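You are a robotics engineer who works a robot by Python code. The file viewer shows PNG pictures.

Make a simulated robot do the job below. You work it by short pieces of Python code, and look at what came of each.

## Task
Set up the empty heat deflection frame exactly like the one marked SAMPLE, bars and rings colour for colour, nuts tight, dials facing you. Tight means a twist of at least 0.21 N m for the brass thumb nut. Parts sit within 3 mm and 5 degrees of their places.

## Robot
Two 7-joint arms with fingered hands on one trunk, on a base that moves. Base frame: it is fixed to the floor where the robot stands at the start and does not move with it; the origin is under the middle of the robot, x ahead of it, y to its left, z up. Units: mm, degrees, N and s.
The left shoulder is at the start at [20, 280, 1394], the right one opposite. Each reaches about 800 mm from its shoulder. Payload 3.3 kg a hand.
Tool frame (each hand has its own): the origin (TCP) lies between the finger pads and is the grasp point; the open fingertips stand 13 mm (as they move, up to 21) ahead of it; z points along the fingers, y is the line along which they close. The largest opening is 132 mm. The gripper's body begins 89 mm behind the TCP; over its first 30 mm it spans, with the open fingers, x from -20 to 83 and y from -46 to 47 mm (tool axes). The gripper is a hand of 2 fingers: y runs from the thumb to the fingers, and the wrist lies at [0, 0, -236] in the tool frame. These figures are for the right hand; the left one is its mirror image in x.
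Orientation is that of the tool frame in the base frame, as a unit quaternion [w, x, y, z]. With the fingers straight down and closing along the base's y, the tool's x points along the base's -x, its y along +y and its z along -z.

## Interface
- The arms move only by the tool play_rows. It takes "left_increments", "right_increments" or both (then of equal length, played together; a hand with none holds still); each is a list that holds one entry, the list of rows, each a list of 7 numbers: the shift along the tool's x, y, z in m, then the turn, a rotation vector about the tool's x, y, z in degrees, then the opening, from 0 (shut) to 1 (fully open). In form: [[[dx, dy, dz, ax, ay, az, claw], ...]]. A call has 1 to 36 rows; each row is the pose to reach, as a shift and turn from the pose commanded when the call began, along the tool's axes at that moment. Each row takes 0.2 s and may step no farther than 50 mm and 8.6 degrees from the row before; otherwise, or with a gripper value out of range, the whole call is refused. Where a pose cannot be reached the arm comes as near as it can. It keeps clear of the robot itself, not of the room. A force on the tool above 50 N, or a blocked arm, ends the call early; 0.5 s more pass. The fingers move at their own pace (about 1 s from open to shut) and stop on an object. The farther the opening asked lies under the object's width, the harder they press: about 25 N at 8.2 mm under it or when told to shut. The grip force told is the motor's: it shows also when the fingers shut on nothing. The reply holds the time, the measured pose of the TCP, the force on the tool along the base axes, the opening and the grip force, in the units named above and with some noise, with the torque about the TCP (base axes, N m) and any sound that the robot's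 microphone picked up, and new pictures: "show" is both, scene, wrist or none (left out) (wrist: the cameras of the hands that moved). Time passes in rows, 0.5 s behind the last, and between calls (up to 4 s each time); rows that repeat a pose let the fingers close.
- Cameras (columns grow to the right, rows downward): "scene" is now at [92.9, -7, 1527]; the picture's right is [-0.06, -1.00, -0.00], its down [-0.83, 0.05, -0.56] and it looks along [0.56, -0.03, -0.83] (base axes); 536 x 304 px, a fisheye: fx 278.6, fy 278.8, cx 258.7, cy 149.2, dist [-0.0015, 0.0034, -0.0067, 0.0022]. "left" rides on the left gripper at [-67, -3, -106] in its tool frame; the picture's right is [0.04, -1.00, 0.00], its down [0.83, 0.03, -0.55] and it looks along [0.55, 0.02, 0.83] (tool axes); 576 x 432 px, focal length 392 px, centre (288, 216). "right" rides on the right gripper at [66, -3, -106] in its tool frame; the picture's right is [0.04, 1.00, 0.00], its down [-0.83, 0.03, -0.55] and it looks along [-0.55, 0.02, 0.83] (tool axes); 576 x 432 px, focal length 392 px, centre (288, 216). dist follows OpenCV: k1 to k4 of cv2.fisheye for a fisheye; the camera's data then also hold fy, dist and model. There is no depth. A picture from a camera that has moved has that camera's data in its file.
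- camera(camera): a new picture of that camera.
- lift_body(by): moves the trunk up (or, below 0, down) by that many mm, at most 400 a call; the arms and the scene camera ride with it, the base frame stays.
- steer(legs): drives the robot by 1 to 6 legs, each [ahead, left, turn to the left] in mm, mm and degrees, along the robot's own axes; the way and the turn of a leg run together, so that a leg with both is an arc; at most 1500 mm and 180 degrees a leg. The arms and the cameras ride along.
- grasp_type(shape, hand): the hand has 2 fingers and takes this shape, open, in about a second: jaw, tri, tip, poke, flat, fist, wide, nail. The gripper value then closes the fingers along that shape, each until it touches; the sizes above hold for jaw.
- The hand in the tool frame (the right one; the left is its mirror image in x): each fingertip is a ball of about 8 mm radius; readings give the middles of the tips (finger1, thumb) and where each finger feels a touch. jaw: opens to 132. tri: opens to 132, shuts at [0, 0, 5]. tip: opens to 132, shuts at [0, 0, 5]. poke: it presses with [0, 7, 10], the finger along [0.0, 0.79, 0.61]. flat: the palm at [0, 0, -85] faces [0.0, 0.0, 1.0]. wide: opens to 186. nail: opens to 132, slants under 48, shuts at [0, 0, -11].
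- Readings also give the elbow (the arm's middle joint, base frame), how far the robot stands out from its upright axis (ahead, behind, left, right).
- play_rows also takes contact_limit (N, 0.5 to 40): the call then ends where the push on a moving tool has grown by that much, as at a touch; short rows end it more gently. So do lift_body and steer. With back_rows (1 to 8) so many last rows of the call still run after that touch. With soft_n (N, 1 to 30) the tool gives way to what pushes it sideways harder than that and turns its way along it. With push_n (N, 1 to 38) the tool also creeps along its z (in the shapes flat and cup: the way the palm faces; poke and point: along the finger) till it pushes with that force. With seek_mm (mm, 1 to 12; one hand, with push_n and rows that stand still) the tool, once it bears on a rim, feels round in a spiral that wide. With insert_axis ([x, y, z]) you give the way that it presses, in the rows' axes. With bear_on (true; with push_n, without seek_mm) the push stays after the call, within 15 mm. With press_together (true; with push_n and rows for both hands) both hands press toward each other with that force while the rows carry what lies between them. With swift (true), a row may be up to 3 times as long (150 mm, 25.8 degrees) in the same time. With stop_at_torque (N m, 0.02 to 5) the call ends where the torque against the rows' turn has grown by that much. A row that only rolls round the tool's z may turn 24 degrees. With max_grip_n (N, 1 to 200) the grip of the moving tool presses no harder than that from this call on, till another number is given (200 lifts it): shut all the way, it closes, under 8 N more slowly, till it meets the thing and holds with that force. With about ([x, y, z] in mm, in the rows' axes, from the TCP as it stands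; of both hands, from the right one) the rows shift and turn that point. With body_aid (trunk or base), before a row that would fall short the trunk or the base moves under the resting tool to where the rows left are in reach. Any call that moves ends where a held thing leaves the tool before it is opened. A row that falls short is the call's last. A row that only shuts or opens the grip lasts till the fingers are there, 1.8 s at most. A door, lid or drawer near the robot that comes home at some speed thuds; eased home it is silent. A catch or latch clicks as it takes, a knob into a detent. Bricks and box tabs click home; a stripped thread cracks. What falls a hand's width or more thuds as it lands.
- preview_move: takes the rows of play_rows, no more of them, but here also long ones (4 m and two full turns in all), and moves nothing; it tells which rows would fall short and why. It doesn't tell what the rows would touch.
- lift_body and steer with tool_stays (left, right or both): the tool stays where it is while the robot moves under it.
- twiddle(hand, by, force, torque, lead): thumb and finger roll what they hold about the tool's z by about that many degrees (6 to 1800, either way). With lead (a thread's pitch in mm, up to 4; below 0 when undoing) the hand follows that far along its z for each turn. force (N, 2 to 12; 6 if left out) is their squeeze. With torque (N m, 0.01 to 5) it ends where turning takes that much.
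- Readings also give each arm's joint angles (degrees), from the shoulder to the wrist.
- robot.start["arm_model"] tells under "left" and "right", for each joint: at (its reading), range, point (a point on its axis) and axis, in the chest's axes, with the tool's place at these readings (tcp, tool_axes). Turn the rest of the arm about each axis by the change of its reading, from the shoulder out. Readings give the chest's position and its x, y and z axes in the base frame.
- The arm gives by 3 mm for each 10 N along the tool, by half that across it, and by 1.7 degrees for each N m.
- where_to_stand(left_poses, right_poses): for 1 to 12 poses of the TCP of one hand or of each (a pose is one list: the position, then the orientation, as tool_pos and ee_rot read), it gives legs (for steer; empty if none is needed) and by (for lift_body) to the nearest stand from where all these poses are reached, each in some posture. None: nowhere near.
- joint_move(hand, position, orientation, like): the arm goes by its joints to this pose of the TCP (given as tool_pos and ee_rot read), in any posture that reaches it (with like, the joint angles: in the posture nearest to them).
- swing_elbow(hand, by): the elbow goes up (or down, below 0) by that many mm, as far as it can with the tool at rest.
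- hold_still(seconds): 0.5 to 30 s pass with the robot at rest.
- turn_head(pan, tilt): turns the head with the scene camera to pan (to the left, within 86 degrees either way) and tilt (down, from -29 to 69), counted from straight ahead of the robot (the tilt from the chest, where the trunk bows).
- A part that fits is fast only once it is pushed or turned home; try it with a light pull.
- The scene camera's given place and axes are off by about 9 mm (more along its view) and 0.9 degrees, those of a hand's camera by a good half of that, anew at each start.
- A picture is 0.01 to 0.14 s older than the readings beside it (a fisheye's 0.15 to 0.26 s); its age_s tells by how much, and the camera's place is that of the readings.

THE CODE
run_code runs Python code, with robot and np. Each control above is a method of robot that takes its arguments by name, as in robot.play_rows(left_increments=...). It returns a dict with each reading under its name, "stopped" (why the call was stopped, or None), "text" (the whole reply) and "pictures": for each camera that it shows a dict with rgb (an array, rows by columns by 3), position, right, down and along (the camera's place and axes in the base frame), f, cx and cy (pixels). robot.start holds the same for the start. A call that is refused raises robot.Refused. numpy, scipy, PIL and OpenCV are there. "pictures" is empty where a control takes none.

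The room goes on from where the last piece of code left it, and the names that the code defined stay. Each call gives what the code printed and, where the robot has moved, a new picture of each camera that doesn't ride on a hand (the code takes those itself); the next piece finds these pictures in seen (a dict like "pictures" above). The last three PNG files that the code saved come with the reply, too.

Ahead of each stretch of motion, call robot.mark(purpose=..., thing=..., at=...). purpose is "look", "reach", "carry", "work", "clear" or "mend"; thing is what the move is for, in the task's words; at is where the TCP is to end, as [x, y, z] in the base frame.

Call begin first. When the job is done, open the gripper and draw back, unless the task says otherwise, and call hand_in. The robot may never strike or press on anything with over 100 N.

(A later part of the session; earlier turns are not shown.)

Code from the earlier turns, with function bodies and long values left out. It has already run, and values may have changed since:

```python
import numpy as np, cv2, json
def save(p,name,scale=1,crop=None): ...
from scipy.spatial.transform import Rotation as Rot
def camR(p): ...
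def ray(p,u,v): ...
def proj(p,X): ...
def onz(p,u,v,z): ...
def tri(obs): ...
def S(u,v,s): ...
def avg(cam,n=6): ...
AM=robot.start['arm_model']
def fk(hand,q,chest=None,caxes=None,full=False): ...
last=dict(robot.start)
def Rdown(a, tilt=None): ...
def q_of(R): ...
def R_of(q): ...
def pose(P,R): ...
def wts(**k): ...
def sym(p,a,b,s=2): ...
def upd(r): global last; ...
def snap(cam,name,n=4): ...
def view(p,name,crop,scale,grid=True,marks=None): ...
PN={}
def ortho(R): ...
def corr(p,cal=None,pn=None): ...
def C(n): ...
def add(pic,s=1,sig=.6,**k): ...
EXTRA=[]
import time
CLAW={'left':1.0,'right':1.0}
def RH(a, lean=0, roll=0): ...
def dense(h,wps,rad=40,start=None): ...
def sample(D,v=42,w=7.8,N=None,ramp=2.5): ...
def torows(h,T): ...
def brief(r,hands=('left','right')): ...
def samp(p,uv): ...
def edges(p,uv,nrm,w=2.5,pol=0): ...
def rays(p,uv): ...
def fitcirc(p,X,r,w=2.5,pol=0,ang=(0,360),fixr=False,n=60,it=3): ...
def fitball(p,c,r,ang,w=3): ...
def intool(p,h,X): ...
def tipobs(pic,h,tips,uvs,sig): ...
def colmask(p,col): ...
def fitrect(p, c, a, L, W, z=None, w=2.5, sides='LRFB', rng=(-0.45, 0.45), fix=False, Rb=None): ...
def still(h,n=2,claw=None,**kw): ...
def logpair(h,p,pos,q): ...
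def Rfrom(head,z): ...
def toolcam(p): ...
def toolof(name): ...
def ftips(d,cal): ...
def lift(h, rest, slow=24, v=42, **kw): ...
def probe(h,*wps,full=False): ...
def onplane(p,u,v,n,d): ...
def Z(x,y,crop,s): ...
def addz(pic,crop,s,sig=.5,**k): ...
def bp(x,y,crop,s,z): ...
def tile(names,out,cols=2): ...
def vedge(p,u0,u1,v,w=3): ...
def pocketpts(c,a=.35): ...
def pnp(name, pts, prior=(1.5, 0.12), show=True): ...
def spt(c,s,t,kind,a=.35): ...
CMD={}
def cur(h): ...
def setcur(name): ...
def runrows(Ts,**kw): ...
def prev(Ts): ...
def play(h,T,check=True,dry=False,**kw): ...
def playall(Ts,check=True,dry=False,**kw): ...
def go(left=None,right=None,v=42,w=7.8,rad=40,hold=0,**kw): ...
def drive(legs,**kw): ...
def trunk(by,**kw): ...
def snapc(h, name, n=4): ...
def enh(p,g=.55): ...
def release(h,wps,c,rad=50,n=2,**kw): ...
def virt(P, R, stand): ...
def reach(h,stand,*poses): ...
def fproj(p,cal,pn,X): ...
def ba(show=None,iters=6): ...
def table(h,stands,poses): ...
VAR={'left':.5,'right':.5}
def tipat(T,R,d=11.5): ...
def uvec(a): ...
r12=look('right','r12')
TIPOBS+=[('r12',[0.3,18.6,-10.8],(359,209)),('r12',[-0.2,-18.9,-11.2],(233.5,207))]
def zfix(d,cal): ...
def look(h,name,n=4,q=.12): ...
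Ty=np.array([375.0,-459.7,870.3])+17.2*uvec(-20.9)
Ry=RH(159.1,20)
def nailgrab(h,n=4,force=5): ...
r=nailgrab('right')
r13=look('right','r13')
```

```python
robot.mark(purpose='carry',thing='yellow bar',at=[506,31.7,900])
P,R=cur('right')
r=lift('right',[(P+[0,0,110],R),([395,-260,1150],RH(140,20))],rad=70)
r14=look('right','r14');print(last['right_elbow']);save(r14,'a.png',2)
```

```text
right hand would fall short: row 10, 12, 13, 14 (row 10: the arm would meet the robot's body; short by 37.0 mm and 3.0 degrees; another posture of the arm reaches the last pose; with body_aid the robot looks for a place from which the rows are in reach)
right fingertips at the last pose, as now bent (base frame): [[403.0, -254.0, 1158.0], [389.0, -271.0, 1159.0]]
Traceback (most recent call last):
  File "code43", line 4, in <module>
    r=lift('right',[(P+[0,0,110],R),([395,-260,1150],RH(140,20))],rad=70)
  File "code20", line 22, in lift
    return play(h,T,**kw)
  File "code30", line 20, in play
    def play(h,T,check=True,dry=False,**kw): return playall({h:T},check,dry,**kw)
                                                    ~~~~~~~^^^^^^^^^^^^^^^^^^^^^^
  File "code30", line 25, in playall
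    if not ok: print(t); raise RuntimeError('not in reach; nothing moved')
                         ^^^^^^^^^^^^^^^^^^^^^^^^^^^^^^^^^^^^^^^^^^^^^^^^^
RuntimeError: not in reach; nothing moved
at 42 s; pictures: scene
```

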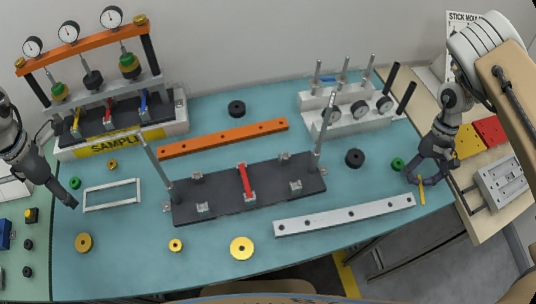

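```python
def frame(stand=None):
    if stand is None: x,y,hd=last['robot x, y, heading'];cz=last['chest position'][2]
    else: x,y,hd,cz=stand
    Rz=Rot.from_euler('z',hd,degrees=True).as_matrix();Cx=Rz@np.array([[1,0,.004],[0,1,-.0015],[-.004,.0015,1]])
    return np.array([x,y,cz])+Rz@[7,0,0],Cx.T
def ik(h,P,R,q0,stand=None,fix=None,it=40):
    c,ax=frame(stand);q=np.array(q0,float)
    if fix is not None: q[fix[0]]=fix[1]
    for _ in range(it):
        p,Rt,pts,axs=fk(h,q,c,ax,True);e=np.r_[P-p,200*Rot.from_matrix(R@Rt.T).as_rotvec()]
        if np.linalg.norm(e)<.05: return q,pts
        J=np.array([np.r_[np.cross(a,p-o),200*a] for a,o in zip(axs,pts)]).T
        if fix is not None: J[:,fix[0]]=0
        dq=J.T@np.linalg.solve(J@J.T+25*np.eye(6),e);dq*=min(1,.35/np.abs(dq).max());q+=np.degrees(dq)
    return None,None
def family(h,P,R,q0=None,stand=None,step=8,show=True):
    q0=last[h+'_joint angles'] if q0 is None else q0;P=np.array(P,float);q,pts=ik(h,P,R,q0,stand,it=80)
    if q is None: print('no ik');return []
    lim=np.array(AM[h]['range']);out=[(q,pts)];c,ax=frame(stand)
    for sg in(1,-1):
        qq=q.copy();nprev=None
        for _ in range(22):
            p,Rt,pts,axs=fk(h,qq,c,ax,True);J=np.array([np.r_[np.cross(a,p-o),200*a] for a,o in zip(axs,pts)]).T;n=np.linalg.svd(J)[2][-1]
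            n=n*(sg*np.sign(n[2]) if nprev is None else np.sign(n@nprev));nprev=n
            qq,pts=ik(h,P,R,qq+n*step*1.6,stand)
            if qq is None: break
            out=out+[(qq,pts)] if sg>0 else [(qq,pts)]+out
    res=[]
    for qq,pts in out:
        qq=qq.copy();qq[6]=(qq[6]+180)%360-180;m=np.minimum(qq-lim[:,0],lim[:,1]-qq)
        if m.min()>0:
            res.append((qq,pts))
            if show: print(np.round(qq).astype(int),'elbow',np.round(pts[3]).astype(int),'margin %.0f(j%d)'%(m.min(),m.argmin()+1))
    return res
print(last['right_joint angles']);_=family('right',*cur('right'));print()
_=family('right',[395,-260,1150],RH(140,20));print()
_=family('right',[506,31.7,900],RH(180,20),stand=(175,-60,28,1263))
P,R=cur('right')
for wps in([(P+[0,0,110],R),([395,-260,980],RH(140,20)),([395,-260,1150],RH(140,20))],[(P+[0,0,110],R),([395,-300,1150],RH(140,20))],[(P+[0,0,110],R),([395,-340,1150],RH(140,20))],[(P+[0,0,110],R),([360,-260,1150],RH(140,20))],[(P+[0,0,110],R),([390,-260,980],RH(140,20))],[(P+[0,0,110],R),([395,-260,1150],RH(140,0))]):
    D=dense('right',wps,70);print(wps[-1][0],prev({'right':sample(D,N=sample(D))}).split('\n')[0][:200])
```

```text
[93.5, -1.1, 130.2, 72.9, 61.3, 31.7, 117.2]
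[ 83  -3 110  61  82  18 131] elbow [ 376 -347 1220] margin 2(j5)
[ 86  -3 117  65  76  24 127] elbow [ 378 -349 1233] margin 8(j5)
[ 89  -1 124  68  69  29 123] elbow [ 378 -353 1247] margin 15(j5)
[ 93   0 131  71  61  33 118] elbow [ 377 -358 1260] margin 16(j3)
[ 95   2 138  73  53  36 113] elbow [ 375 -364 1273] margin 9(j3)
[ 98   4 144  75  45  39 108] elbow [ 372 -371 1284] margin 3(j3)

[146 -23 146 100  82  54 163] elbow [ 288 -217 1479] margin 0(j2)

[395, -260, 1150] right hand would fall short: row 7, 8, 9, 10, 11, 12, 13 (row 7: the arm would meet the robot's body; short by 19.0 mm and 2.0 degrees; another posture of the arm reaches the last pose; with body_aid 
[395, -300, 1150] every row is in reach
[395, -340, 1150] every row is in reach
[360, -260, 1150] right hand would fall short: row 7, 9, 10, 11, 12 (row 7: the arm would meet the robot's body; short by 20.0 mm and 1.0 degrees; another posture of the arm reaches the last pose; with body_aid the rob
[390, -260, 980] right hand would fall short: row 7, 8, 9, 10 (row 7: the arm would meet the robot's body; short by 10.0 mm and 1.0 degrees; another posture of the arm reaches the last pose; with body_aid the robot lo
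[395, -260, 1150] right hand would fall short: row 7, 8, 9, 10, 11, 12 (row 7: the arm would meet the robot's body; short by 39.0 mm and 4.0 degrees; another posture of the arm reaches the last pose; with body_aid the
at 42 s; pictures: scene
```

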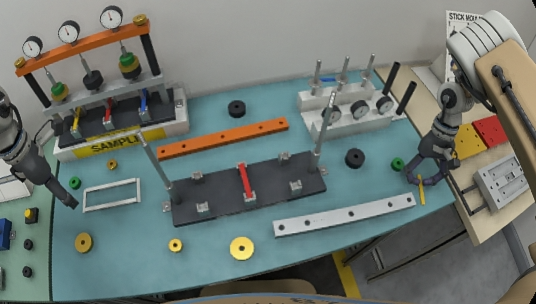

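```python
QO=[110,20,-115,105,-68,10,0]
def fam2(h,P,R,stand=None,q3s=range(-145,-60,10),show=True):
    lim=np.array(AM[h]['range']);res=[]
    for q3 in q3s:
        for seed in([110,20,q3,105,-68,10,0],[110,20,q3,105,-68,10,150],[110,20,q3,105,-68,10,-150],[100,70,q3,90,-68,10,0]):
            q,pts=ik(h,np.array(P,float),R,seed,stand,fix=(2,q3),it=60)
            if q is None: continue
            q=(q+180)%360-180;m=np.minimum(q-lim[:,0],lim[:,1]-q)
            if m.min()>0:
                res.append((q,pts))
                if show: print(np.round(q).astype(int),'elbow',np.round(pts[3]).astype(int),'margin %.0f(j%d)'%(m.min(),m.argmin()+1))
                break
    return res
for P_,R_,st in[([380,-450,1180],RH(140,20),None),([395,-260,1150],RH(140,20),None),([506,31.7,900],RH(180,20),(175,-60,28,1263)),([506,-158,900],RH(180,20),(175,-60,28,1263)),([775,-380,860],RH(-90,20),(175,-60,28,1160)),([750,-390,860],RH(180),(175,-60,28,1160))]:
    print(P_);_=fam2('right',P_,R_,st)
```

```text
[380, -450, 1180]
[395, -260, 1150]
[ 149   19 -145  106  -36   64  114] elbow [ 241 -387 1495] margin 2(j3)
[ 144   23 -135  104  -51   62  108] elbow [ 251 -405 1479] margin 12(j3)
[ 139   26 -125  103  -65   59  102] elbow [ 263 -419 1460] margin 19(j5)
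[ 133   28 -115  101  -77   56   98] elbow [ 275 -429 1440] margin 7(j5)
[506, 31.7, 900]
[ 108   -4 -145   88  -22   37  126] elbow [ 559 -131 1331] margin 2(j3)
[ 104    1 -135   86  -36   34  119] elbow [ 572 -144 1313] margin 12(j3)
[  99    4 -125   84  -49   31  112] elbow [ 581 -154 1292] margin 22(j3)
[  93    6 -115   81  -61   26  105] elbow [ 586 -161 1268] margin 23(j5)
[  88    7 -105   78  -71   21  100] elbow [ 588 -166 1245] margin 13(j5)
[ 82   7 -95  75 -80  14  95] elbow [ 586 -168 1222] margin 4(j5)
[506, -158, 900]
[ 112   32 -145  120  -38   16  106] elbow [ 609 -301 1337] margin 2(j3)
[ 106   37 -135  119  -48   15  104] elbow [ 613 -321 1313] margin 12(j3)
[ 100   40 -125  119  -57   13  103] elbow [ 615 -335 1290] margin 22(j3)
[  94   43 -115  118  -65   12  101] elbow [ 614 -345 1267] margin 19(j5)
[  87   45 -105  117  -72   10  100] elbow [ 612 -353 1245] margin 12(j5)
[ 80  45 -95 117 -79   8  99] elbow [ 609 -357 1223] margin 5(j5)
[775, -380, 860]
[ 112   43 -145   70  -74   16  -41] elbow [ 604 -358 1224] margin 2(j3)
[ 108   46 -135   67  -80   10  -45] elbow [ 605 -366 1210] margin 4(j5)
[750, -390, 860]
[ 124   63 -145   79  -69   19   41] elbow [ 563 -455 1222] margin 2(j3)
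[ 119   65 -135   78  -74   15   38] elbow [ 563 -459 1210] margin 10(j5)
[ 113   67 -125   76  -79   12   36] elbow [ 563 -462 1198] margin 5(j5)
[ 107   68 -115   75  -83    8   34] elbow [ 563 -464 1188] margin 1(j5)
at 42 s; pictures: none, as the robot has not moved
```

```python
for P_,R_ in[([330,-330,1170],RH(140,20)),([350,-330,1150],RH(140,20)),([350,-380,1150],RH(140,20)),([370,-420,1130],RH(140,20)),([340,-300,1160],RH(140,20))]:
    print(P_);_=fam2('right',P_,R_,q3s=(-135,-125,-115))
robot.mark(purpose='carry',thing='yellow bar',at=[370,-465,1120])
P,R=cur('right')
r=lift('right',[(P+[0,0,110],R),([365,-460,1125],RH(155,20))],rad=70)
r14=look('right','r14');print(last['right_elbow']);save(r14,'a.png',2)
```

```text
[330, -330, 1170]
[ 153   38 -135  114  -71   62   92] elbow [ 189 -463 1472] margin 12(j3)
[ 147   41 -125  113  -81   59   90] elbow [ 200 -476 1454] margin 3(j5)
[350, -330, 1150]
[ 147   36 -135  111  -69   59   92] elbow [ 210 -460 1463] margin 12(j3)
[ 142   39 -125  110  -79   56   89] elbow [ 220 -473 1444] margin 5(j5)
[350, -380, 1150]
[370, -420, 1130]
[340, -300, 1160]
[ 151   34 -135  116  -60   61  103] elbow [ 201 -449 1478] margin 12(j3)
[ 145   38 -125  115  -71   59  100] elbow [ 212 -464 1459] margin 13(j5)
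[ 139   40 -115  114  -80   56   98] elbow [ 224 -474 1440] margin 4(j5)
t 44.6 stopped: None
  right [363.9, -460.4, 1125.6] head 154.91 z [-0.307, 0.143, -0.941] F [-0.4, -0.5, 0.6] T [-0.01, -0.02, -0.01] open 3.2 grip 2.8 q [134.1, -4.7, 124.2, 90.9, 72.3, 60.9, 118.9]
  | right_touch: [[-1.9, 4.2, -4.8], [-2.1, -5.7, -4.1]]
  | right joints allow a turn about the tool's z of: [70.0, -290.0]
r14 cam-cmd [-1.14  0.72 -0.45] read-cmd [-1.1 -0.4  0.6] rot [-0.09 -0.19 -0.12]
[314.6, -321.1, 1455.5]
at 45 s; pictures: scene, a.png
```

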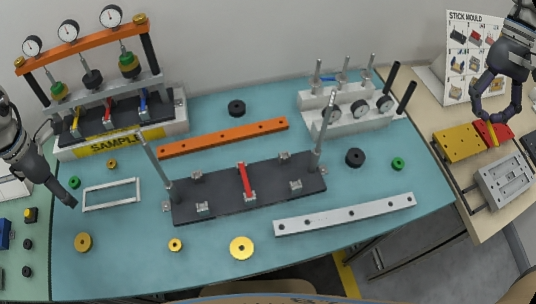

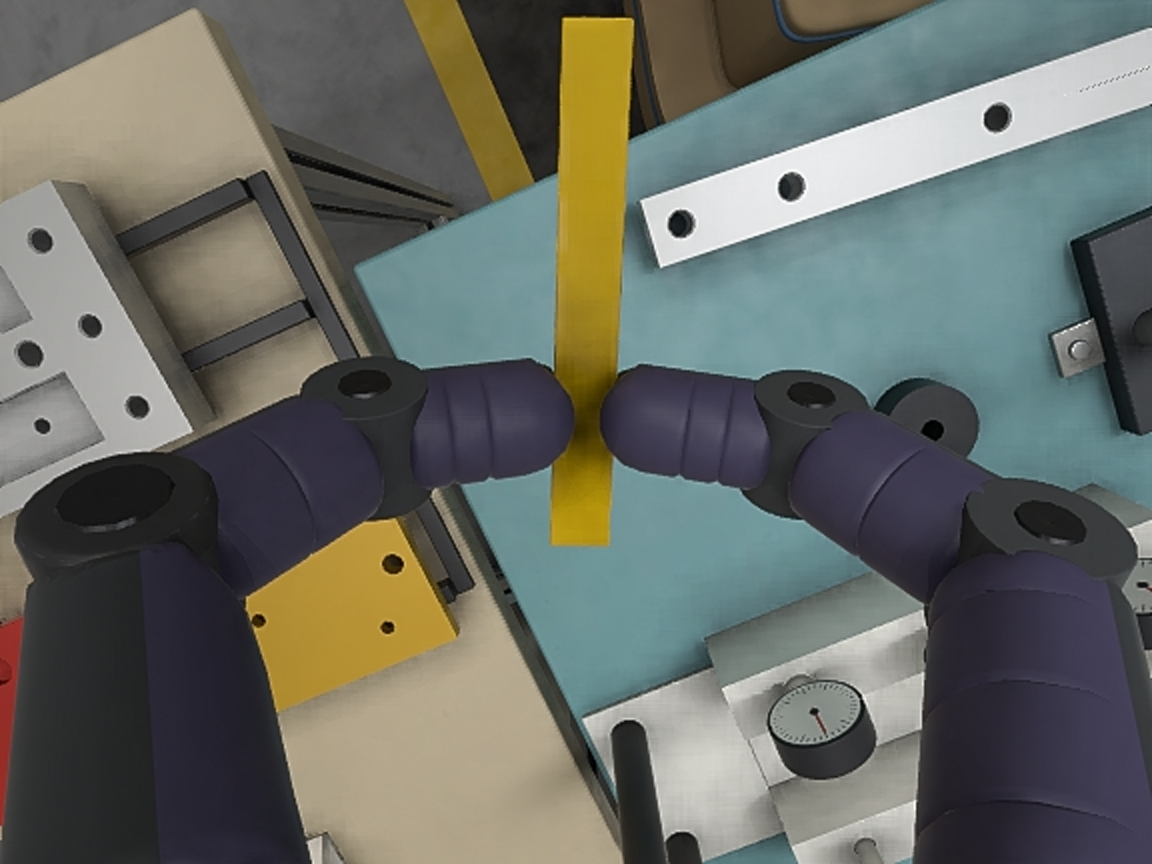

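```python
try:
    r=upd(robot.joint_move(hand='right',position=[330,-330,1170],orientation=q_of(RH(140,20)),like=[151,39,-132,114,-73,61,92]));CMD.pop('right',None);brief(r)
    r15=look('right','r15');save(r15,'a.png',2);print(last['right_elbow'])
except robot.Refused as e: print('refused',e)
```

```text
refused it found no way there; nothing moved
at 45 s; pictures: scene
```

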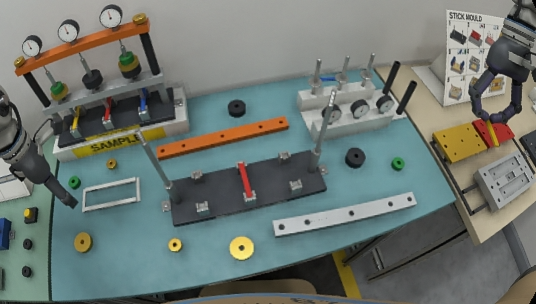

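```python
from scipy.optimize import minimize
def fkb(h,Q,stand=None):
    # batch fk: returns tcp (n,3), R (n,3,3), joint points (n,7,3)
    m=AM[h];c,ax=frame(stand);Cx=np.array(ax).T;n=len(Q);R=np.tile(np.eye(3),(n,1,1));t=np.zeros((n,3));pts=[]
    for i in range(7):
        a=np.array(m['axis'][i]);a=a/np.linalg.norm(a);p=np.array(m['point'][i]);pts.append(R@p+t)
        Ri=Rot.from_rotvec(a*np.radians(Q[:,i:i+1]-m['at'][i])).as_matrix();t=np.einsum('nij,nj->ni',R,p-Ri@p)+t;R=R@Ri
    return (R@np.array(m['tcp'])+t)@Cx.T+c,Cx@R@np.array(m['tool_axes']).T,np.stack(pts,1)@Cx.T+c
A=np.array(last['right_joint angles']);lim=np.array(AM['right']['range']);c0,ax0=frame();ax0=np.array(ax0)
s_=np.linspace(0,1,14)[:,None]
def segdist(P,a,b):
    d=b-a;t=np.clip((P-a)@d/(d@d+1e-9),0,1);return np.linalg.norm(P-a-t[:,None]*d,axis=1)
def evalpath(Qs):
    o=dict(dev=0,sink=0,L=0,room=1e9,body=1e9,tilt=0)
    for a,b in zip(Qs[:-1],Qs[1:]):
        P,R,pts=fkb('right',a+(b-a)*s_);o['dev']=max(o['dev'],segdist(P,P[0],P[-1]).max());o['sink']=max(o['sink'],min(P[0,2],P[-1,2])-P[:,2].min());o['L']+=np.linalg.norm(np.diff(P,axis=0),axis=1).sum()
        o['tilt']=max(o['tilt'],np.degrees(np.arccos(-R[:,2,2])).max())
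        X=np.concatenate([pts[:,1]+(pts[:,3]-pts[:,1])*k for k in(.5,.75,1)]+[pts[:,3]+(pts[:,5]-pts[:,3])*k for k in(.33,.66,1)]+[pts[:,5]+(P-pts[:,5])*k for k in(.3,.6,.85)])
        dpost=np.hypot(np.hypot(X[:,0]-490,X[:,1]+211),np.maximum(0,X[:,2]-1115))
        dtab=np.hypot(np.maximum(0,150-X[:,0]),np.maximum(0,X[:,2]-920));drack=np.hypot(np.maximum(0,560-X[:,0]),np.maximum(0,X[:,2]-1100));
        o['room']=min(o['room'],dpost.min(),dtab.min(),drack.min(),(800-X[:,0]).min())
        Y=(X-c0)@ax0.T;d=np.maximum(0,np.abs(Y-[0,0,-50])-[125,160,300]);o['body']=min(o['body'],np.linalg.norm(d,axis=1).min())
    return o
Bs=[r_[0] for r_ in fam2('right',[380,-260,1160],RH(140,20),q3s=(-125,),show=False)];B=Bs[0];print(B)
def cost(x):
    M=x.reshape(-1,7);Qs=[A,*M,B];o=evalpath(Qs)
    return o['L']/10+sum(np.linalg.norm(b-a) for a,b in zip(Qs[:-1],Qs[1:]))/5+o['tilt']*.3+max(0,o['dev']-130)+2*max(0,o['sink']-25)+max(0,110-o['room'])+max(0,85-o['body'])+3*np.maximum(0,8-np.minimum(M-lim[:,0],lim[:,1]-M)).sum()
t=time.time()
for x0 in([60,20,0,70,0,90,110],[50,40,-10,90,0,90,100],[80,10,10,40,0,80,110]):
    o=minimize(cost,np.array(x0,float),method='Powell',options=dict(maxfev=1500,xtol=.5,ftol=1e-3))
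    P,R,pts=fkb('right',o.x[None]);print(round(o.fun),np.round(o.x),{k:round(v) for k,v in evalpath([A,o.x,B]).items()},P[0],R[0,:,2],pts[0,3],round(time.time()-t))
```

```text
[ 142.07   27.21 -125.    106.03  -64.1    60.7   104.64]
427 [ 64.  27.  10.  73.  36. 107. 112.] {'dev': 294, 'sink': 3, 'L': 1596, 'room': 139, 'body': 85, 'tilt': 115} [ 293.41 -436.36 1454.49] [-0.55  0.72  0.42] [ 306.85 -458.99 1175.34] 1
428 [ 62.  38.  -4.  88.  76.  84. 113.] {'dev': 289, 'sink': 7, 'L': 1624, 'room': 132, 'body': 85, 'tilt': 117} [ 218.05 -418.53 1482.45] [-0.58  0.68  0.45] [ 270.85 -495.77 1180.76] 1
411 [ 94.  58.   8.  67.  49. 107. 113.] {'dev': 272, 'sink': 0, 'L': 1700, 'room': 140, 'body': 85, 'tilt': 101} [  98.33 -460.86 1551.76] [-0.15  0.97  0.2 ] [ 187.   -551.68 1301.21] 2
at 45 s; pictures: none, as the robot has not moved
```

```python
t=time.time();sols=[]
for x0 in([60,20,0,70,0,-100,110],[50,40,-10,90,0,-100,100],[80,10,10,40,0,-80,110],[90,30,0,50,0,-100,110],[100,60,0,40,0,-100,110]):
    o=minimize(cost,np.array(x0,float),method='Powell',options=dict(maxfev=2500,xtol=.5,ftol=1e-4));sols.append(o)
    P,R,pts=fkb('right',o.x[None]);print(round(o.fun),np.round(o.x),{k:round(v) for k,v in evalpath([A,o.x,B]).items()},P[0],R[0,:,2],pts[0,3],round(time.time()-t))
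o=min(sols,key=lambda o:o.fun)
for a,b in((A,o.x),(o.x,B)):
    P,R,pts=fkb('right',a+(b-a)*np.linspace(0,1,7)[:,None])
    for k in range(7): print(P[k].round(),R[k,:,2],'elbow',pts[k,3].round(),'wrist',pts[k,5].round())
```

```text
620 [147.  10.  15.  19.  -4. -98. 113.] {'dev': 346, 'sink': 0, 'L': 2706, 'room': 135, 'body': 118, 'tilt': 140} [ 512.11 -436.38 1690.85] [ 0.95  0.01 -0.32] [ 213.64 -362.1  1517.28] 1
647 [100.  56. -20.  95. -24. -99. 111.] {'dev': 384, 'sink': 11, 'L': 2580, 'room': 105, 'body': 118, 'tilt': 133} [ 345.88 -719.77 1580.55] [ 0.29 -0.96  0.05] [ 206.84 -541.48 1317.75] 2
647 [119.   2.   8.  46.  -2. -84. 112.] {'dev': 396, 'sink': 0, 'L': 2560, 'room': 116, 'body': 118, 'tilt': 134} [ 647.45 -419.53 1646.22] [ 0.98 -0.14 -0.15] [ 327.99 -338.49 1430.74] 3
452 [142.  10.  -0.  20.  -5. 107. 112.] {'dev': 289, 'sink': 0, 'L': 1976, 'room': 140, 'body': 85, 'tilt': 91} [ 107.04 -351.64 1756.75] [-0.96  0.29  0.02] [ 235.63 -358.79 1507.05] 4
424 [107.  67.  -2.  43. -43. 108. 110.] {'dev': 264, 'sink': 0, 'L': 1831, 'room': 140, 'body': 118, 'tilt': 113} [  68.16 -551.51 1592.75] [-0.47  0.79  0.39] [ 137.89 -559.45 1323.43] 5
[ 361. -458. 1128.] [-0.29  0.14 -0.95] elbow [ 313. -322. 1455.] wrist [ 431. -492. 1352.]
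[ 227. -631. 1171.] [-0.5  -0.04 -0.86] elbow [ 302. -386. 1440.] wrist [ 346. -622. 1375.]
[  52. -692. 1271.] [-0.78  0.03 -0.62] elbow [ 281. -441. 1419.] wrist [ 237. -699. 1419.]
[ -62. -654. 1405.] [-0.91  0.28 -0.31] elbow [ 252. -486. 1395.] wrist [ 152. -721. 1479.]
[ -71. -583. 1523.] [-0.83  0.56 -0.04] elbow [ 218. -520. 1370.] wrist [ 125. -715. 1533.]
[  -7. -542. 1587.] [-0.66  0.73  0.17] elbow [ 179. -544. 1346.] wrist [ 149. -715. 1547.]
[  68. -552. 1593.] [-0.47  0.79  0.39] elbow [ 138. -559. 1323.] wrist [ 180. -738. 1501.]
[  68. -552. 1593.] [-0.47  0.79  0.39] elbow [ 138. -559. 1323.] wrist [ 180. -738. 1501.]
[ 180. -451. 1631.] [-0.35  0.88  0.33] elbow [ 172. -546. 1346.] wrist [ 264. -659. 1554.]
[ 281. -331. 1610.] [-0.24  0.96  0.13] elbow [ 200. -528. 1371.] wrist [ 339. -558. 1578.]
[ 356. -225. 1526.] [-0.17  0.97 -0.17] elbow [ 222. -504. 1396.] wrist [ 397. -454. 1565.]
[ 398. -167. 1399.] [-0.15  0.85 -0.51] elbow [ 238. -478. 1421.] wrist [ 434. -368. 1518.]
[ 406. -180. 1263.] [-0.18  0.58 -0.79] elbow [ 246. -451. 1444.] wrist [ 449. -318. 1450.]
[ 380. -260. 1160.] [-0.26  0.22 -0.94] elbow [ 248. -424. 1466.] wrist [ 442. -312. 1382.]
at 45 s; pictures: none, as the robot has not moved
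```

```python
def selfmotion(h,P,R,q0,stand=None,n=60,step=10):
    q,pts=ik(h,np.array(P,float),R,q0,stand,it=100);c,ax=frame(stand);out=[];nprev=None
    if q is None: return out
    for _ in range(n):
        out.append((q.copy(),pts));p,Rt,pts,axs=fk(h,q,c,ax,True);J=np.array([np.r_[np.cross(a,p-o),200*a] for a,o in zip(axs,pts)]).T;v=np.linalg.svd(J)[2][-1]
        v=v*(-np.sign(v[2]) if nprev is None else np.sign(v@nprev));nprev=v;q,pts=ik(h,np.array(P,float),R,q+v*step*1.6,stand)
        if q is None or q[2]<-150: break
    return out
for P_,R_ in(([365,-460,1125],RH(155,20)),([480,-480,950],RH(155,-20))):
    print(P_)
    for q,pts in selfmotion('right',P_,R_,A)[::2]: print(np.round(q).astype(int),pts[3].round())
```

```text
[365, -460, 1125]
[133  -3 126  88  72  62 121] [ 314. -329. 1451.]
[124  -5 111  82  94  53 130] [ 339. -327. 1419.]
[114  -6  93  75 111  38 134] [ 360. -328. 1380.]
[104  -5  73  68 125  22 132] [ 372. -338. 1340.]
[ 96   0  53  61 137   5 125] [ 374. -357. 1308.]
[ 90   6  34  54 150 -11 115] [ 367. -384. 1288.]
[ 88  14  16  47 164 -23 100] [ 355. -411. 1282.]
[ 88  21  -2  43 180 -29  82] [ 341. -434. 1284.]
[ 89  28 -20  47 195 -24  63] [ 326. -456. 1285.]
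[ 92  35 -39  54 209 -12  49] [ 307. -477. 1293.]
[ 98  40 -61  60 220   2  39] [ 289. -491. 1311.]
[108  43 -84  66 231  16  33] [ 273. -497. 1338.]
[ 119   43 -107   71  242   30   29] [ 262. -493. 1369.]
[ 130   39 -130   77  254   43   29] [ 254. -480. 1403.]
[ 138   33 -149   84  271   55   34] [ 248. -458. 1436.]
[480, -480, 950]
[110 -18 126 108  51 -10 106] [ 377. -268. 1346.]
[ 97 -24 106 106  68 -16 112] [ 386. -243. 1290.]
[ 83 -25  85 103  85 -24 117] [ 384. -237. 1232.]
[ 70 -22  64 100 101 -33 121] [ 374. -249. 1177.]
[ 59 -14  44  96 119 -44 121] [ 358. -280. 1133.]
[ 53  -4  28  90 139 -55 115] [ 340. -322. 1108.]
[ 51   6  17  86 161 -63 101] [ 324. -364. 1103.]
[ 50  14  11  84 184 -65  82] [ 308. -397. 1102.]
[ 47  22   4  87 208 -61  64] [ 285. -429. 1101.]
[ 46  33  -9  93 229 -51  53] [ 257. -467. 1111.]
[ 49  44 -27  97 248 -40  50] [ 233. -504. 1141.]
[ 60  53 -49 101 264 -30  51] [ 220. -529. 1183.]
[ 74  58 -72 103 276 -24  54] [ 216. -540. 1224.]
[ 91  59 -97 105 286 -18  57] [ 218. -542. 1263.]
[ 107   56 -121  107  298  -13   61] [ 225. -536. 1303.]
[ 120   48 -144  108  312   -9   67] [ 239. -518. 1347.]
at 45 s; pictures: none, as the robot has not moved
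```

```python
rng=np.random.default_rng(0)
def cost(x):
    M=x.reshape(-1,7).copy();M[:,6]=112;Qs=[A,*M,B];o=evalpath(Qs)
    return o['L']/10+sum(np.linalg.norm(b-a) for a,b in zip(Qs[:-1],Qs[1:]))/5+o['tilt']*.3+2*max(0,o['dev']-165)+2*max(0,o['sink']-30)+2*max(0,110-o['room'])+2*max(0,85-o['body'])+3*np.maximum(0,5-np.minimum(M-lim[:,0],lim[:,1]-M)).sum()
t=time.time()
X=np.c_[rng.uniform(30,160,6000),rng.uniform(-15,110,6000),rng.uniform(-130,130,6000),rng.uniform(5,70,6000),rng.uniform(-75,75,6000),rng.uniform(-100,100,6000),np.full(6000,112)]
cs=np.array([cost(x) for x in X]);sols=[]
for x0 in X[np.argsort(cs)[:8]]:
    o=minimize(cost,x0,method='Nelder-Mead',options=dict(maxfev=1200,initial_simplex=np.vstack([x0,x0+np.eye(7)*12])));sols.append(o)
    P,R,pts=fkb('right',o.x[None]);print(round(o.fun),np.round(o.x),{k:round(v) for k,v in evalpath([A,o.x,B]).items()},P[0],R[0,:,2],round(time.time()-t))
o=min(sols,key=lambda o:o.fun);o.x[6]=112
for a,b in((A,o.x),(o.x,B)):
    P,R,pts=fkb('right',a+(b-a)*np.linspace(0,1,7)[:,None])
    for k in range(7): print(P[k].round(),R[k,:,2],'elbow',pts[k,3].round(),'wrist',pts[k,5].round())
```

```text
code48:18: RuntimeWarning: invalid value encountered in arccos
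  o['tilt']=max(o['tilt'],np.degrees(np.arccos(-R[:,2,2])).max())
380 [ 23.  90. -17.   7. -69. 130. 160.] {'dev': 166, 'sink': 8, 'L': 1768, 'room': 129, 'body': 118, 'tilt': 150} [ 191.29 -747.35 1359.27] [0.72 0.17 0.67] 20
393 [ 29.  92. -26.  12. -42. 138. 167.] {'dev': 165, 'sink': 5, 'L': 1741, 'room': 130, 'body': 118, 'tilt': 132} [ 180.43 -684.07 1357.47] [0.65 0.57 0.51] 24
304 [ 99. 127. -50. 135.  36. 129. 230.] {'dev': 165, 'sink': 3, 'L': 1434, 'room': 140, 'body': 85, 'tilt': 69} [  61.14 -361.52 1234.66] [-0.03  0.45 -0.89] 28
337 [ -8.  76.  24.  12. -79. 115. 163.] {'dev': 165, 'sink': 30, 'L': 1694, 'room': 124, 'body': 118, 'tilt': 170} [ 212.01 -770.03 1255.35] [ 0.73 -0.07  0.68] 30
456 [115. 104.   2.  81.  73. 111.  22.] {'dev': 251, 'sink': 0, 'L': 1725, 'room': 140, 'body': 87, 'tilt': 106} [ -57.46 -374.59 1479.19] [0.65 0.7  0.28] 34
306 [  99.  128.  -44.  134.   38.  129. -113.] {'dev': 165, 'sink': 4, 'L': 1435, 'room': 140, 'body': 85, 'tilt': 72} [  66.49 -368.16 1242.81] [ 0.09  0.38 -0.92] 38
405 [ 45.  95. -29.  31. -17. 148. 169.] {'dev': 165, 'sink': 1, 'L': 1698, 'room': 136, 'body': 118, 'tilt': 112} [ 145.13 -599.68 1360.12] [0.23 0.96 0.19] 39
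385 [ 63.  72.  25.  89. -52. 138.   3.] {'dev': 194, 'sink': 12, 'L': 1385, 'room': 140, 'body': 85, 'tilt': 83} [  29.45 -467.35 1402.81] [-0.65  0.68 -0.34] 43
[ 361. -458. 1128.] [-0.29  0.14 -0.95] elbow [ 313. -322. 1455.] wrist [ 431. -492. 1352.]
[ 126. -535. 1134.] [-0.46  0.43 -0.78] elbow [ 281. -432. 1428.] wrist [ 235. -637. 1317.]
[ -50. -440. 1204.] [-0.29  0.82 -0.5 ] elbow [ 220. -512. 1384.] wrist [  20. -633. 1321.]
[ -55. -316. 1306.] [ 0.2   0.92 -0.34] elbow [ 140. -555. 1339.] wrist [-102. -534. 1387.]
[  43. -285. 1351.] [ 0.56  0.66 -0.5 ] elbow [  53. -563. 1300.] wrist [ -89. -441. 1470.]
[ 103. -332. 1308.] [ 0.43  0.39 -0.81] elbow [ -34. -538. 1272.] wrist [   1. -425. 1500.]
[  61. -362. 1235.] [-0.03  0.45 -0.89] elbow [-112. -482. 1258.] wrist [  67. -467. 1446.]
[  61. -362. 1235.] [-0.03  0.45 -0.89] elbow [-112. -482. 1258.] wrist [  67. -467. 1446.]
[  99. -335. 1273.] [-0.23  0.69 -0.68] elbow [ -41. -534. 1255.] wrist [ 154. -499. 1434.]
[ 152. -305. 1312.] [-0.41  0.78 -0.47] elbow [  38. -563. 1273.] wrist [ 250. -488. 1424.]
[ 218. -258. 1323.] [-0.48  0.79 -0.38] elbow [ 115. -564. 1311.] wrist [ 333. -445. 1413.]
[ 283. -210. 1289.] [-0.46  0.76 -0.46] elbow [ 179. -539. 1361.] wrist [ 391. -389. 1398.]
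[ 337. -200. 1217.] [-0.37  0.6  -0.71] elbow [ 224. -491. 1416.] wrist [ 426. -342. 1384.]
[ 380. -260. 1160.] [-0.26  0.22 -0.94] elbow [ 248. -424. 1466.] wrist [ 442. -312. 1382.]
at 45 s; pictures: none, as the robot has not moved
```

```python
import warnings;warnings.filterwarnings('ignore')
def cost(x):
    M=np.c_[x.reshape(-1,6),np.full(len(x)//6,112)];Qs=[A,*M,B];o=evalpath(Qs)
    return o['L']/10+sum(np.linalg.norm(b-a) for a,b in zip(Qs[:-1],Qs[1:]))/5+o['tilt']*.3+2*max(0,o['dev']-150)+2*max(0,o['sink']-25)+2*max(0,110-o['room'])+2*max(0,85-o['body'])+30*np.maximum(0,8-np.minimum(M-lim[:,0],lim[:,1]-M)).sum()
t=time.time();sols=[]
for x0 in([70,45,0,35,0,-60],[60,30,0,20,0,-50],[80,60,0,15,0,-50],[90,30,70,30,50,0, 90,55,-70,30,-50,0],[85,30,50,20,40,-20, 85,45,-50,20,-40,-20],[95,35,100,15,45,10, 95,45,-100,15,-45,10]):
    x0=np.array(x0,float)
    for _ in range(2):
        o=minimize(cost,x0,method='Nelder-Mead',options=dict(maxfev=1200,initial_simplex=np.vstack([x0,x0+np.eye(len(x0))*10])));x0=o.x
    sols.append(o);M=np.c_[o.x.reshape(-1,6),np.full(len(o.x)//6,112)]
    print(round(o.fun),np.round(o.x),{k:round(v) for k,v in evalpath([A,*M,B]).items()},fkb('right',M)[0].round().tolist(),round(time.time()-t))
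o=min(sols,key=lambda o:o.fun);M=np.c_[o.x.reshape(-1,6),np.full(len(o.x)//6,112)];Qs=[A,*M,B]
for a,b in zip(Qs[:-1],Qs[1:]):
    P,R,pts=fkb('right',a+(b-a)*np.linspace(0,1,6)[:,None])
    for k in range(6): print(P[k].round(),R[k,:,2],'elbow',pts[k,3].round(),'wrist',pts[k,5].round())
```

```text
680 [ 64. 109.  18.  10. -76.  16.] {'dev': 300, 'sink': 24, 'L': 2419, 'room': 128, 'body': 118, 'tilt': 156} [[94.0, -889.0, 1420.0]] 7
736 [ 87.  93.  16.  57. -76. -32.] {'dev': 321, 'sink': 25, 'L': 2615, 'room': 125, 'body': 118, 'tilt': 154} [[163.0, -875.0, 1489.0]] 14
739 [ 87.  77.  -3.  95. -76. -87.] {'dev': 320, 'sink': 25, 'L': 2613, 'room': 110, 'body': 118, 'tilt': 146} [[212.0, -812.0, 1517.0]] 20
320 [ 52.  33.  69.  19. -12.  34. 113.  39. -72.  10. -75.  41.] {'dev': 150, 'sink': 23, 'L': 1918, 'room': 116, 'body': 118, 'tilt': 133} [[405.0, -937.0, 1102.0], [652.0, -523.0, 1334.0]] 32
313 [ 74.  49.  67.  20.  -6. -58. 121.  32. -80.  36. -73. -18.] {'dev': 150, 'sink': 25, 'L': 1934, 'room': 110, 'body': 118, 'tilt': 79} [[482.0, -890.0, 1112.0], [675.0, -573.0, 1334.0]] 44
315 [ 66.  33.  73.  10. -25.  37. 106.  33. -63.  10. -65.  61.] {'dev': 150, 'sink': 24, 'L': 1854, 'room': 115, 'body': 118, 'tilt': 147} [[488.0, -901.0, 1219.0], [674.0, -437.0, 1392.0]] 57
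[ 361. -458. 1128.] [-0.29  0.14 -0.95] elbow [ 313. -322. 1455.] wrist [ 431. -492. 1352.]
[ 404. -646. 1088.] [-0.04 -0.21 -0.98] elbow [ 328. -384. 1406.] wrist [ 413. -597. 1319.]
[ 396. -839. 1118.] [ 0.08 -0.66 -0.75] elbow [ 324. -438. 1350.] wrist [ 377. -683. 1295.]
[ 405. -955. 1193.] [ 0.27 -0.89 -0.37] elbow [ 301. -483. 1297.] wrist [ 342. -744. 1279.]
[ 459. -964. 1212.] [ 0.61 -0.77 -0.2 ] elbow [ 261. -518. 1253.] wrist [ 316. -781. 1258.]
[ 482. -890. 1112.] [ 0.81 -0.38 -0.45] elbow [ 211. -542. 1225.] wrist [ 292. -800. 1220.]
[ 482. -890. 1112.] [ 0.81 -0.38 -0.45] elbow [ 211. -542. 1225.] wrist [ 292. -800. 1220.]
[ 550. -876. 1236.] [ 0.81 -0.47 -0.35] elbow [ 239. -531. 1262.] wrist [ 359. -764. 1319.]
[ 627. -799. 1350.] [ 0.87 -0.44 -0.22] elbow [ 262. -514. 1300.] wrist [ 421. -696. 1402.]
[ 687. -686. 1405.] [ 0.93 -0.3  -0.21] elbow [ 278. -493. 1337.] wrist [ 467. -614. 1455.]
[ 708. -595. 1388.] [ 0.9  -0.22 -0.37] elbow [ 286. -471. 1370.] wrist [ 494. -542. 1475.]
[ 675. -573. 1334.] [ 0.74 -0.31 -0.59] elbow [ 287. -450. 1401.] wrist [ 500. -500. 1474.]
[ 675. -573. 1334.] [ 0.74 -0.31 -0.59] elbow [ 287. -450. 1401.] wrist [ 500. -500. 1474.]
[ 692. -465. 1348.] [ 0.8  -0.09 -0.59] elbow [ 282. -444. 1415.] wrist [ 502. -444. 1487.]
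[ 667. -363. 1318.] [ 0.71  0.13 -0.69] elbow [ 275. -439. 1428.] wrist [ 499. -393. 1481.]
[ 601. -292. 1259.] [ 0.48  0.25 -0.84] elbow [ 267. -433. 1441.] wrist [ 488. -352. 1457.]
[ 501. -259. 1198.] [ 0.14  0.28 -0.95] elbow [ 258. -428. 1454.] wrist [ 469. -324. 1423.]
[ 380. -260. 1160.] [-0.26  0.22 -0.94] elbow [ 248. -424. 1466.] wrist [ 442. -312. 1382.]
at 45 s; pictures: none, as the robot has not moved
```

```python
c0,ax0=frame();SH=fk('right',A,c0,ax0,True)[2][1];print(SH)
def Hpose(az,dist,dz,lean):
    W=SH+dist*uvec(az)+[0,0,dz];R=RH(az+180,-lean);return W+236*R[:,2],R
for az,dist,dz,lean in[(-45,480,0,55),(-45,470,-60,45),(-45,430,-60,60),(-45,400,0,75),(-45,490,-100,30),(-35,440,0,65)]:
    P_,R_=Hpose(az,dist,dz,lean);sm=selfmotion('right',P_,R_,[100,10,120,50,50,0,100],n=80,step=6);Q=np.array([q for q,_ in sm]);m=(Q[:,2]>-125)&(Q[:,2]<125)
    print((az,dist,dz,lean),P_.round(),'min',Q[m].min(0).round(),'max',Q[m].max(0).round(),'elbow z',min(p[3][2] for _,p in sm).round())
P_,R_=Hpose(-45,480,0,55)
for q,pts in selfmotion('right',P_,R_,[100,10,120,50,50,0,100],n=80,step=6)[::4]: print(np.round(q).astype(int),pts[3].round())
print('card',tri([(C('s3'),*S(1381,290,3)),(C('s1'),*S(1331,362,3)),(C('r1'),*S(322,611,2))]),tri([(C('s9'),*S(1338,30,3)),(C('s1'),*S(1448,229,3)),(C('s0'),*S(1387,147,3))]),tri([(C('s9'),*S(1332,317,3)),(C('s1'),*S(1392,487,3)),(C('s0'),*S(1349,394,3))]))
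```

```text
[  96.2  -276.17 1263.52]
(-45, 480, 0, 55) [ 572. -752. 1128.] min [  48.    2. -120.   66.  -54.  -74.  124.] max [115.  64. 121.  75.  54. -11. 396.] elbow z 1117.0
(-45, 470, -60, 45) [ 547. -727. 1037.] min [  40.    1. -123.   67.  -60.  -78.  124.] max [109.  65. 124.  77.  59. -10. 402.] elbow z 1081.0
(-45, 430, -60, 60) [ 545. -725. 1086.] min [  29.   -8. -118.   87.  -43.  -70.  128.] max [108.  73. 119.  91.  43. -32. 396.] elbow z 1054.0
(-45, 400, 0, 75) [ 540. -720. 1202.] min [  30.  -13. -119.   99.  -36.  -68.  123.] max [122.  79. 123. 101.  36. -41. 388.] elbow z 1066.0
(-45, 490, -100, 30) [ 526. -706.  959.] min [  41.    9. -119.   49.  -66.  -83.  132.] max [ 99.  56. 121.  66.  66.   2. 400.] elbow z 1085.0
(-35, 440, 0, 65) [ 632. -651. 1164.] min [  44.  -16. -123.   85.  -47.  -72.  123.] max [118.  62. 125.  89.  47. -27. 400.] elbow z 1088.0
[115   8 121  72  30 -11 124] [ 342. -393. 1370.]
[102   2  98  69  43 -21 144] [ 366. -375. 1318.]
[ 88   2  73  67  52 -35 165] [ 372. -374. 1260.]
[ 74   6  50  66  54 -51 187] [ 360. -386. 1204.]
[ 63  13  32  69  45 -64 212] [ 334. -408. 1156.]
[ 54  20  24  73  26 -72 241] [ 303. -431. 1126.]
[ 50  26  21  75   1 -74 269] [ 276. -454. 1117.]
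[ 48  33  17  73 -24 -72 297] [ 253. -480. 1125.]
[ 51  43   6  69 -43 -65 325] [ 231. -511. 1152.]
[ 58  54 -16  67 -53 -54 348] [ 211. -536. 1192.]
[ 72  61 -45  66 -54 -43 365] [ 198. -548. 1232.]
[ 89  64 -75  67 -51 -33 378] [ 193. -552. 1267.]
[ 107   63 -105   69  -46  -25  389] [ 193. -550. 1301.]
[ 122   58 -135   71  -39  -17  403] [ 200. -539. 1338.]
card (array([ 777.31, -708.61,  866.98]), [1.4, 1.9, 2.3]) (array([ 744.1 , -713.81, 1122.5 ]), [1.0, 0.7, 1.7]) (array([ 591.15, -711.33,  870.5 ]), [0.6, 0.5, 0.2])
at 45 s; pictures: none, as the robot has not moved
```

```python
P_,R_=Hpose(-45,400,0,75);sm=selfmotion('right',P_,R_,[100,10,120,50,50,0,100],n=80,step=6)
for q,pts in sm[::4]: print(np.round(q).astype(int),pts[3].round())
def fkpose(h,q):
    c,ax=frame();return fk(h,q,c,ax)
def jmove(h,q):
    P,R=fkpose(h,q)
    try:
        r=upd(robot.joint_move(hand=h,position=[float(x) for x in P],orientation=q_of(R),like=[float(x) for x in q]));CMD.pop(h,None);brief(r,(h,));print(last[h+'_elbow']);return True
    except robot.Refused as e: print('refused',e);return False
Q=np.array([q for q,_ in sm]);qo=Q[np.argmin(abs(Q[:,2]+100))].copy();qo[6]=112
print(qo,evalpath([A,qo]))
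robot.mark(purpose='carry',thing='yellow bar',at=[540,-720,1202])
ok=jmove('right',qo)
```

```text
[122  -4 123 101  19 -41 123] [ 345. -335. 1406.]
[104 -12 100 100  28 -46 143] [ 380. -303. 1330.]
[ 85 -13  76 100  34 -52 165] [ 387. -299. 1244.]
[ 67  -8  55 100  35 -59 190] [ 368. -318. 1164.]
[ 52   2  39 100  28 -64 218] [ 328. -355. 1103.]
[ 42  13  30 101  13 -67 248] [ 281. -398. 1072.]
[ 35  25  24 101  -5 -68 279] [ 236. -441. 1067.]
[ 31  38  18 101 -22 -66 309] [ 193. -488. 1086.]
[ 31  55   5 100 -33 -61 339] [ 152. -533. 1135.]
[ 40  70 -18  99 -36 -56 362] [ 127. -560. 1198.]
[ 60  77 -47 100 -35 -52 373] [ 119. -567. 1238.]
[ 84  79 -76 100 -33 -51 380] [ 117. -568. 1262.]
[ 109   79 -105  100  -32  -49  385] [ 117. -567. 1284.]
[ 132   75 -134  100  -30  -47  392] [ 120. -564. 1313.]
[102.96  79.05 -97.35  99.79 -32.53 -49.36 112.  ] {'dev': np.float64(786.9784699697967), 'sink': 0, 'L': np.float64(2409.445623721043), 'room': np.float64(120.0750466962826), 'body': np.float64(117.73050671227975), 'tilt': np.float64(168.07107489712854)}
refused it found no way there; nothing moved
at 45 s; pictures: scene
```

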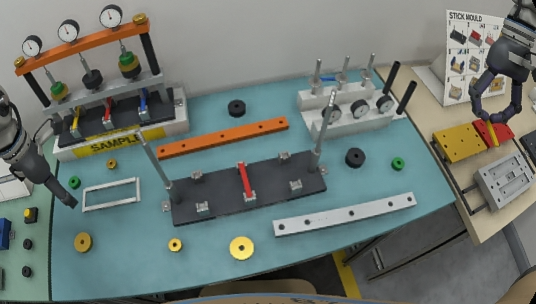

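```python
def evalpath(Qs):
    o=dict(dev=0,sink=0,L=0,room=1e9,body=1e9,tilt=0)
    for a,b in zip(Qs[:-1],Qs[1:]):
        P,R,pts=fkb('right',a+(b-a)*s_);o['dev']=max(o['dev'],segdist(P,P[0],P[-1]).max());o['sink']=max(o['sink'],min(P[0,2],P[-1,2])-P[:,2].min());o['L']+=np.linalg.norm(np.diff(P,axis=0),axis=1).sum()
        o['tilt']=max(o['tilt'],np.degrees(np.arccos(np.clip(-R[:,2,2],-1,1))).max())
        X=np.concatenate([pts[:,1]+(pts[:,3]-pts[:,1])*k for k in(.5,.75,1)]+[pts[:,3]+(pts[:,5]-pts[:,3])*k for k in(.33,.66,1)]+[pts[:,5]+(P-pts[:,5])*k for k in(.3,.6,.85)])
        dpost=np.hypot(np.hypot(X[:,0]-490,X[:,1]+211),np.maximum(0,X[:,2]-1115))
        dtab=np.hypot(np.maximum(0,150-X[:,0]),np.maximum(0,X[:,2]-930));drack=np.hypot(np.maximum(0,560-X[:,0]),np.maximum(0,X[:,2]-1020))
        dcard=np.linalg.norm(np.c_[np.maximum(0,650-X[:,0]),np.maximum(0,X[:,1]+710),np.maximum(0,X[:,2]-1125)],axis=1)
        o['room']=min(o['room'],dpost.min(),dtab.min(),drack.min(),(800-X[:,0]).min(),dcard.min())
        Y=(X-c0)@ax0.T;d=np.maximum(0,np.abs(Y-[0,0,-50])-[125,160,300]);o['body']=min(o['body'],np.linalg.norm(d,axis=1).min())
    return o
def cost(x):
    M=np.c_[x.reshape(-1,6),np.full(len(x)//6,112)];Qs=[A,*M,B];o=evalpath(Qs)
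    return o['L']/10+sum(np.linalg.norm(b-a) for a,b in zip(Qs[:-1],Qs[1:]))/5+o['tilt']*.3+2*max(0,o['dev']-150)+2*max(0,o['sink']-25)+2*max(0,115-o['room'])+2*max(0,100-o['body'])+30*np.maximum(0,6-np.minimum(M-lim[:,0],lim[:,1]-M)).sum()
t=time.time();sols=[]
for x0 in([52,2,39,100,28,-64, 60,77,-47,100,-35,-52],[67,-8,55,100,35,-59, 40,70,-18,99,-36,-56],[63,13,32,69,45,-64,72,61,-45,66,-54,-43],[74,6,50,66,54,-51, 48,33,17,73,-24,-72, 89,64,-75,67,-51,-33]):
    x0=np.array(x0,float)
    for _ in range(3):
        o=minimize(cost,x0,method='Nelder-Mead',options=dict(maxfev=1200,adaptive=True,initial_simplex=np.vstack([x0,x0+np.eye(len(x0))*8])));x0=o.x
    sols.append(o);M=np.c_[o.x.reshape(-1,6),np.full(len(o.x)//6,112)]
    print(round(o.fun),np.round(o.x),{k:round(v) for k,v in evalpath([A,*M,B]).items()},fkb('right',M)[0].round().tolist(),round(time.time()-t))
o=min(sols,key=lambda o:o.fun+len(o.x)*4);M=np.c_[o.x.reshape(-1,6),np.full(len(o.x)//6,112)];Qs=[A,*M,B]
for a,b in zip(Qs[:-1],Qs[1:]):
    P,R,pts=fkb('right',a+(b-a)*np.linspace(0,1,6)[:,None])
    for k in range(6): print(P[k].round(),R[k,:,2],'elbow',pts[k,3].round(),'wrist',pts[k,5].round())
```

```text
326 [ 44.  47.  19.  65.  78. -91. 115.  64. -90.  93. -78. -58.] {'dev': 150, 'sink': 24, 'L': 1878, 'room': 115, 'body': 118, 'tilt': 91} [[281.0, -848.0, 1065.0], [523.0, -712.0, 1289.0]] 18
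322 [116.  23.  38.  11.  36. -28.  80.  49. -44.  33. -78.  46.] {'dev': 150, 'sink': 0, 'L': 1940, 'room': 115, 'body': 118, 'tilt': 126} [[618.0, -792.0, 1437.0], [615.0, -472.0, 1207.0]] 35
333 [ 34.  17.  25.  83.  62. -47. 112.  51. -56.  59. -76. -12.] {'dev': 150, 'sink': 0, 'L': 2033, 'room': 115, 'body': 118, 'tilt': 111} [[381.0, -804.0, 1028.0], [636.0, -555.0, 1377.0]] 52
277 [ 74.   3.  40.  70.  78. -52.  55.  43. -10.  78. -27. -79. 110.  59. -79.  74. -77.   8.] {'dev': 135, 'sink': 23, 'L': 1537, 'room': 115, 'body': 118, 'tilt': 73} [[556.0, -695.0, 1111.0], [576.0, -734.0, 1183.0], [581.0, -520.0, 1200.0]] 74
[ 361. -458. 1128.] [-0.29  0.14 -0.95] elbow [ 313. -322. 1455.] wrist [ 431. -492. 1352.]
[ 387. -551. 1093.] [-0.1  -0.03 -0.99] elbow [ 341. -340. 1411.] wrist [ 411. -543. 1328.]
[ 405. -647. 1092.] [ 0.04 -0.3  -0.95] elbow [ 360. -354. 1362.] wrist [ 396. -576. 1317.]
[ 436. -715. 1116.] [ 0.17 -0.53 -0.83] elbow [ 371. -364. 1310.] wrist [ 395. -591. 1312.]
[ 491. -733. 1133.] [ 0.34 -0.61 -0.71] elbow [ 373. -369. 1257.] wrist [ 411. -588. 1302.]
[ 556. -695. 1111.] [ 0.49 -0.53 -0.69] elbow [ 366. -370. 1202.] wrist [ 439. -571. 1275.]
[ 556. -695. 1111.] [ 0.49 -0.53 -0.69] elbow [ 366. -370. 1202.] wrist [ 439. -571. 1275.]
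[ 555. -764. 1202.] [ 0.54 -0.69 -0.47] elbow [ 349. -404. 1189.] wrist [ 427. -600. 1314.]
[ 570. -778. 1269.] [ 0.6  -0.73 -0.33] elbow [ 327. -434. 1178.] wrist [ 428. -605. 1346.]
[ 592. -760. 1287.] [ 0.64 -0.71 -0.3 ] elbow [ 302. -462. 1170.] wrist [ 441. -593. 1359.]
[ 601. -739. 1251.] [ 0.61 -0.7  -0.39] elbow [ 274. -487. 1165.] wrist [ 458. -574. 1342.]
[ 576. -734. 1183.] [ 0.47 -0.74 -0.49] elbow [ 243. -509. 1164.] wrist [ 466. -559. 1297.]
[ 576. -734. 1183.] [ 0.47 -0.74 -0.49] elbow [ 243. -509. 1164.] wrist [ 466. -559. 1297.]
[ 648. -679. 1250.] [ 0.72 -0.62 -0.32] elbow [ 250. -518. 1203.] wrist [ 478. -534. 1326.]
[ 684. -616. 1276.] [ 0.87 -0.4  -0.29] elbow [ 248. -525. 1240.] wrist [ 479. -521. 1345.]
[ 682. -565. 1264.] [ 0.9  -0.18 -0.4 ] elbow [ 239. -531. 1274.] wrist [ 470. -522. 1358.]
[ 646. -536. 1232.] [ 0.82 -0.   -0.57] elbow [ 224. -536. 1303.] wrist [ 451. -535. 1367.]
[ 581. -520. 1200.] [ 0.66  0.15 -0.73] elbow [ 203. -541. 1326.] wrist [ 424. -556. 1373.]
[ 581. -520. 1200.] [ 0.66  0.15 -0.73] elbow [ 203. -541. 1326.] wrist [ 424. -556. 1373.]
[ 582. -421. 1207.] [ 0.56  0.31 -0.77] elbow [ 225. -524. 1351.] wrist [ 449. -494. 1388.]
[ 555. -340. 1201.] [ 0.4   0.4  -0.83] elbow [ 240. -503. 1379.] wrist [ 461. -435. 1396.]
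[ 506. -286. 1186.] [ 0.19  0.41 -0.89] elbow [ 249. -479. 1409.] wrist [ 462. -382. 1397.]
[ 446. -261. 1169.] [-0.04  0.34 -0.94] elbow [ 251. -453. 1438.] wrist [ 455. -340. 1391.]
[ 380. -260. 1160.] [-0.26  0.22 -0.94] elbow [ 248. -424. 1466.] wrist [ 442. -312. 1382.]
at 45 s; pictures: none, as the robot has not moved
```

```python
for q in [*M,B]:
    P,_=fkpose('right',q);robot.mark(purpose='carry',thing='yellow bar',at=[float(x) for x in P])
    if not jmove('right',q) or last['stopped'] or last['right_opening']<1.5: break
r15=look('right','r15');save(r15,'a.png',2)
```

```text
t 47.9 stopped: stopped (right hand): the held thing left the tool; the commanded pose is now the measured one
  right [552.8, -700.0, 1114.9] head -156.57 z [0.474, -0.534, -0.7] F [0.7, -0.4, 0.7] T [-0.01, -0.01, -0.04] open 0.0 grip 5.0 q [75.6, 3.3, 41.0, 70.6, 79.8, -50.0, 109.5]
  | heard: thud
  | stopped (right hand): the held thing left the tool; the commanded pose is now the measured one
[368.7, -373.3, 1211.7]
r15 cam-read [-0.2   0.51 -2.03]
at 48 s; pictures: scene, a.png
```

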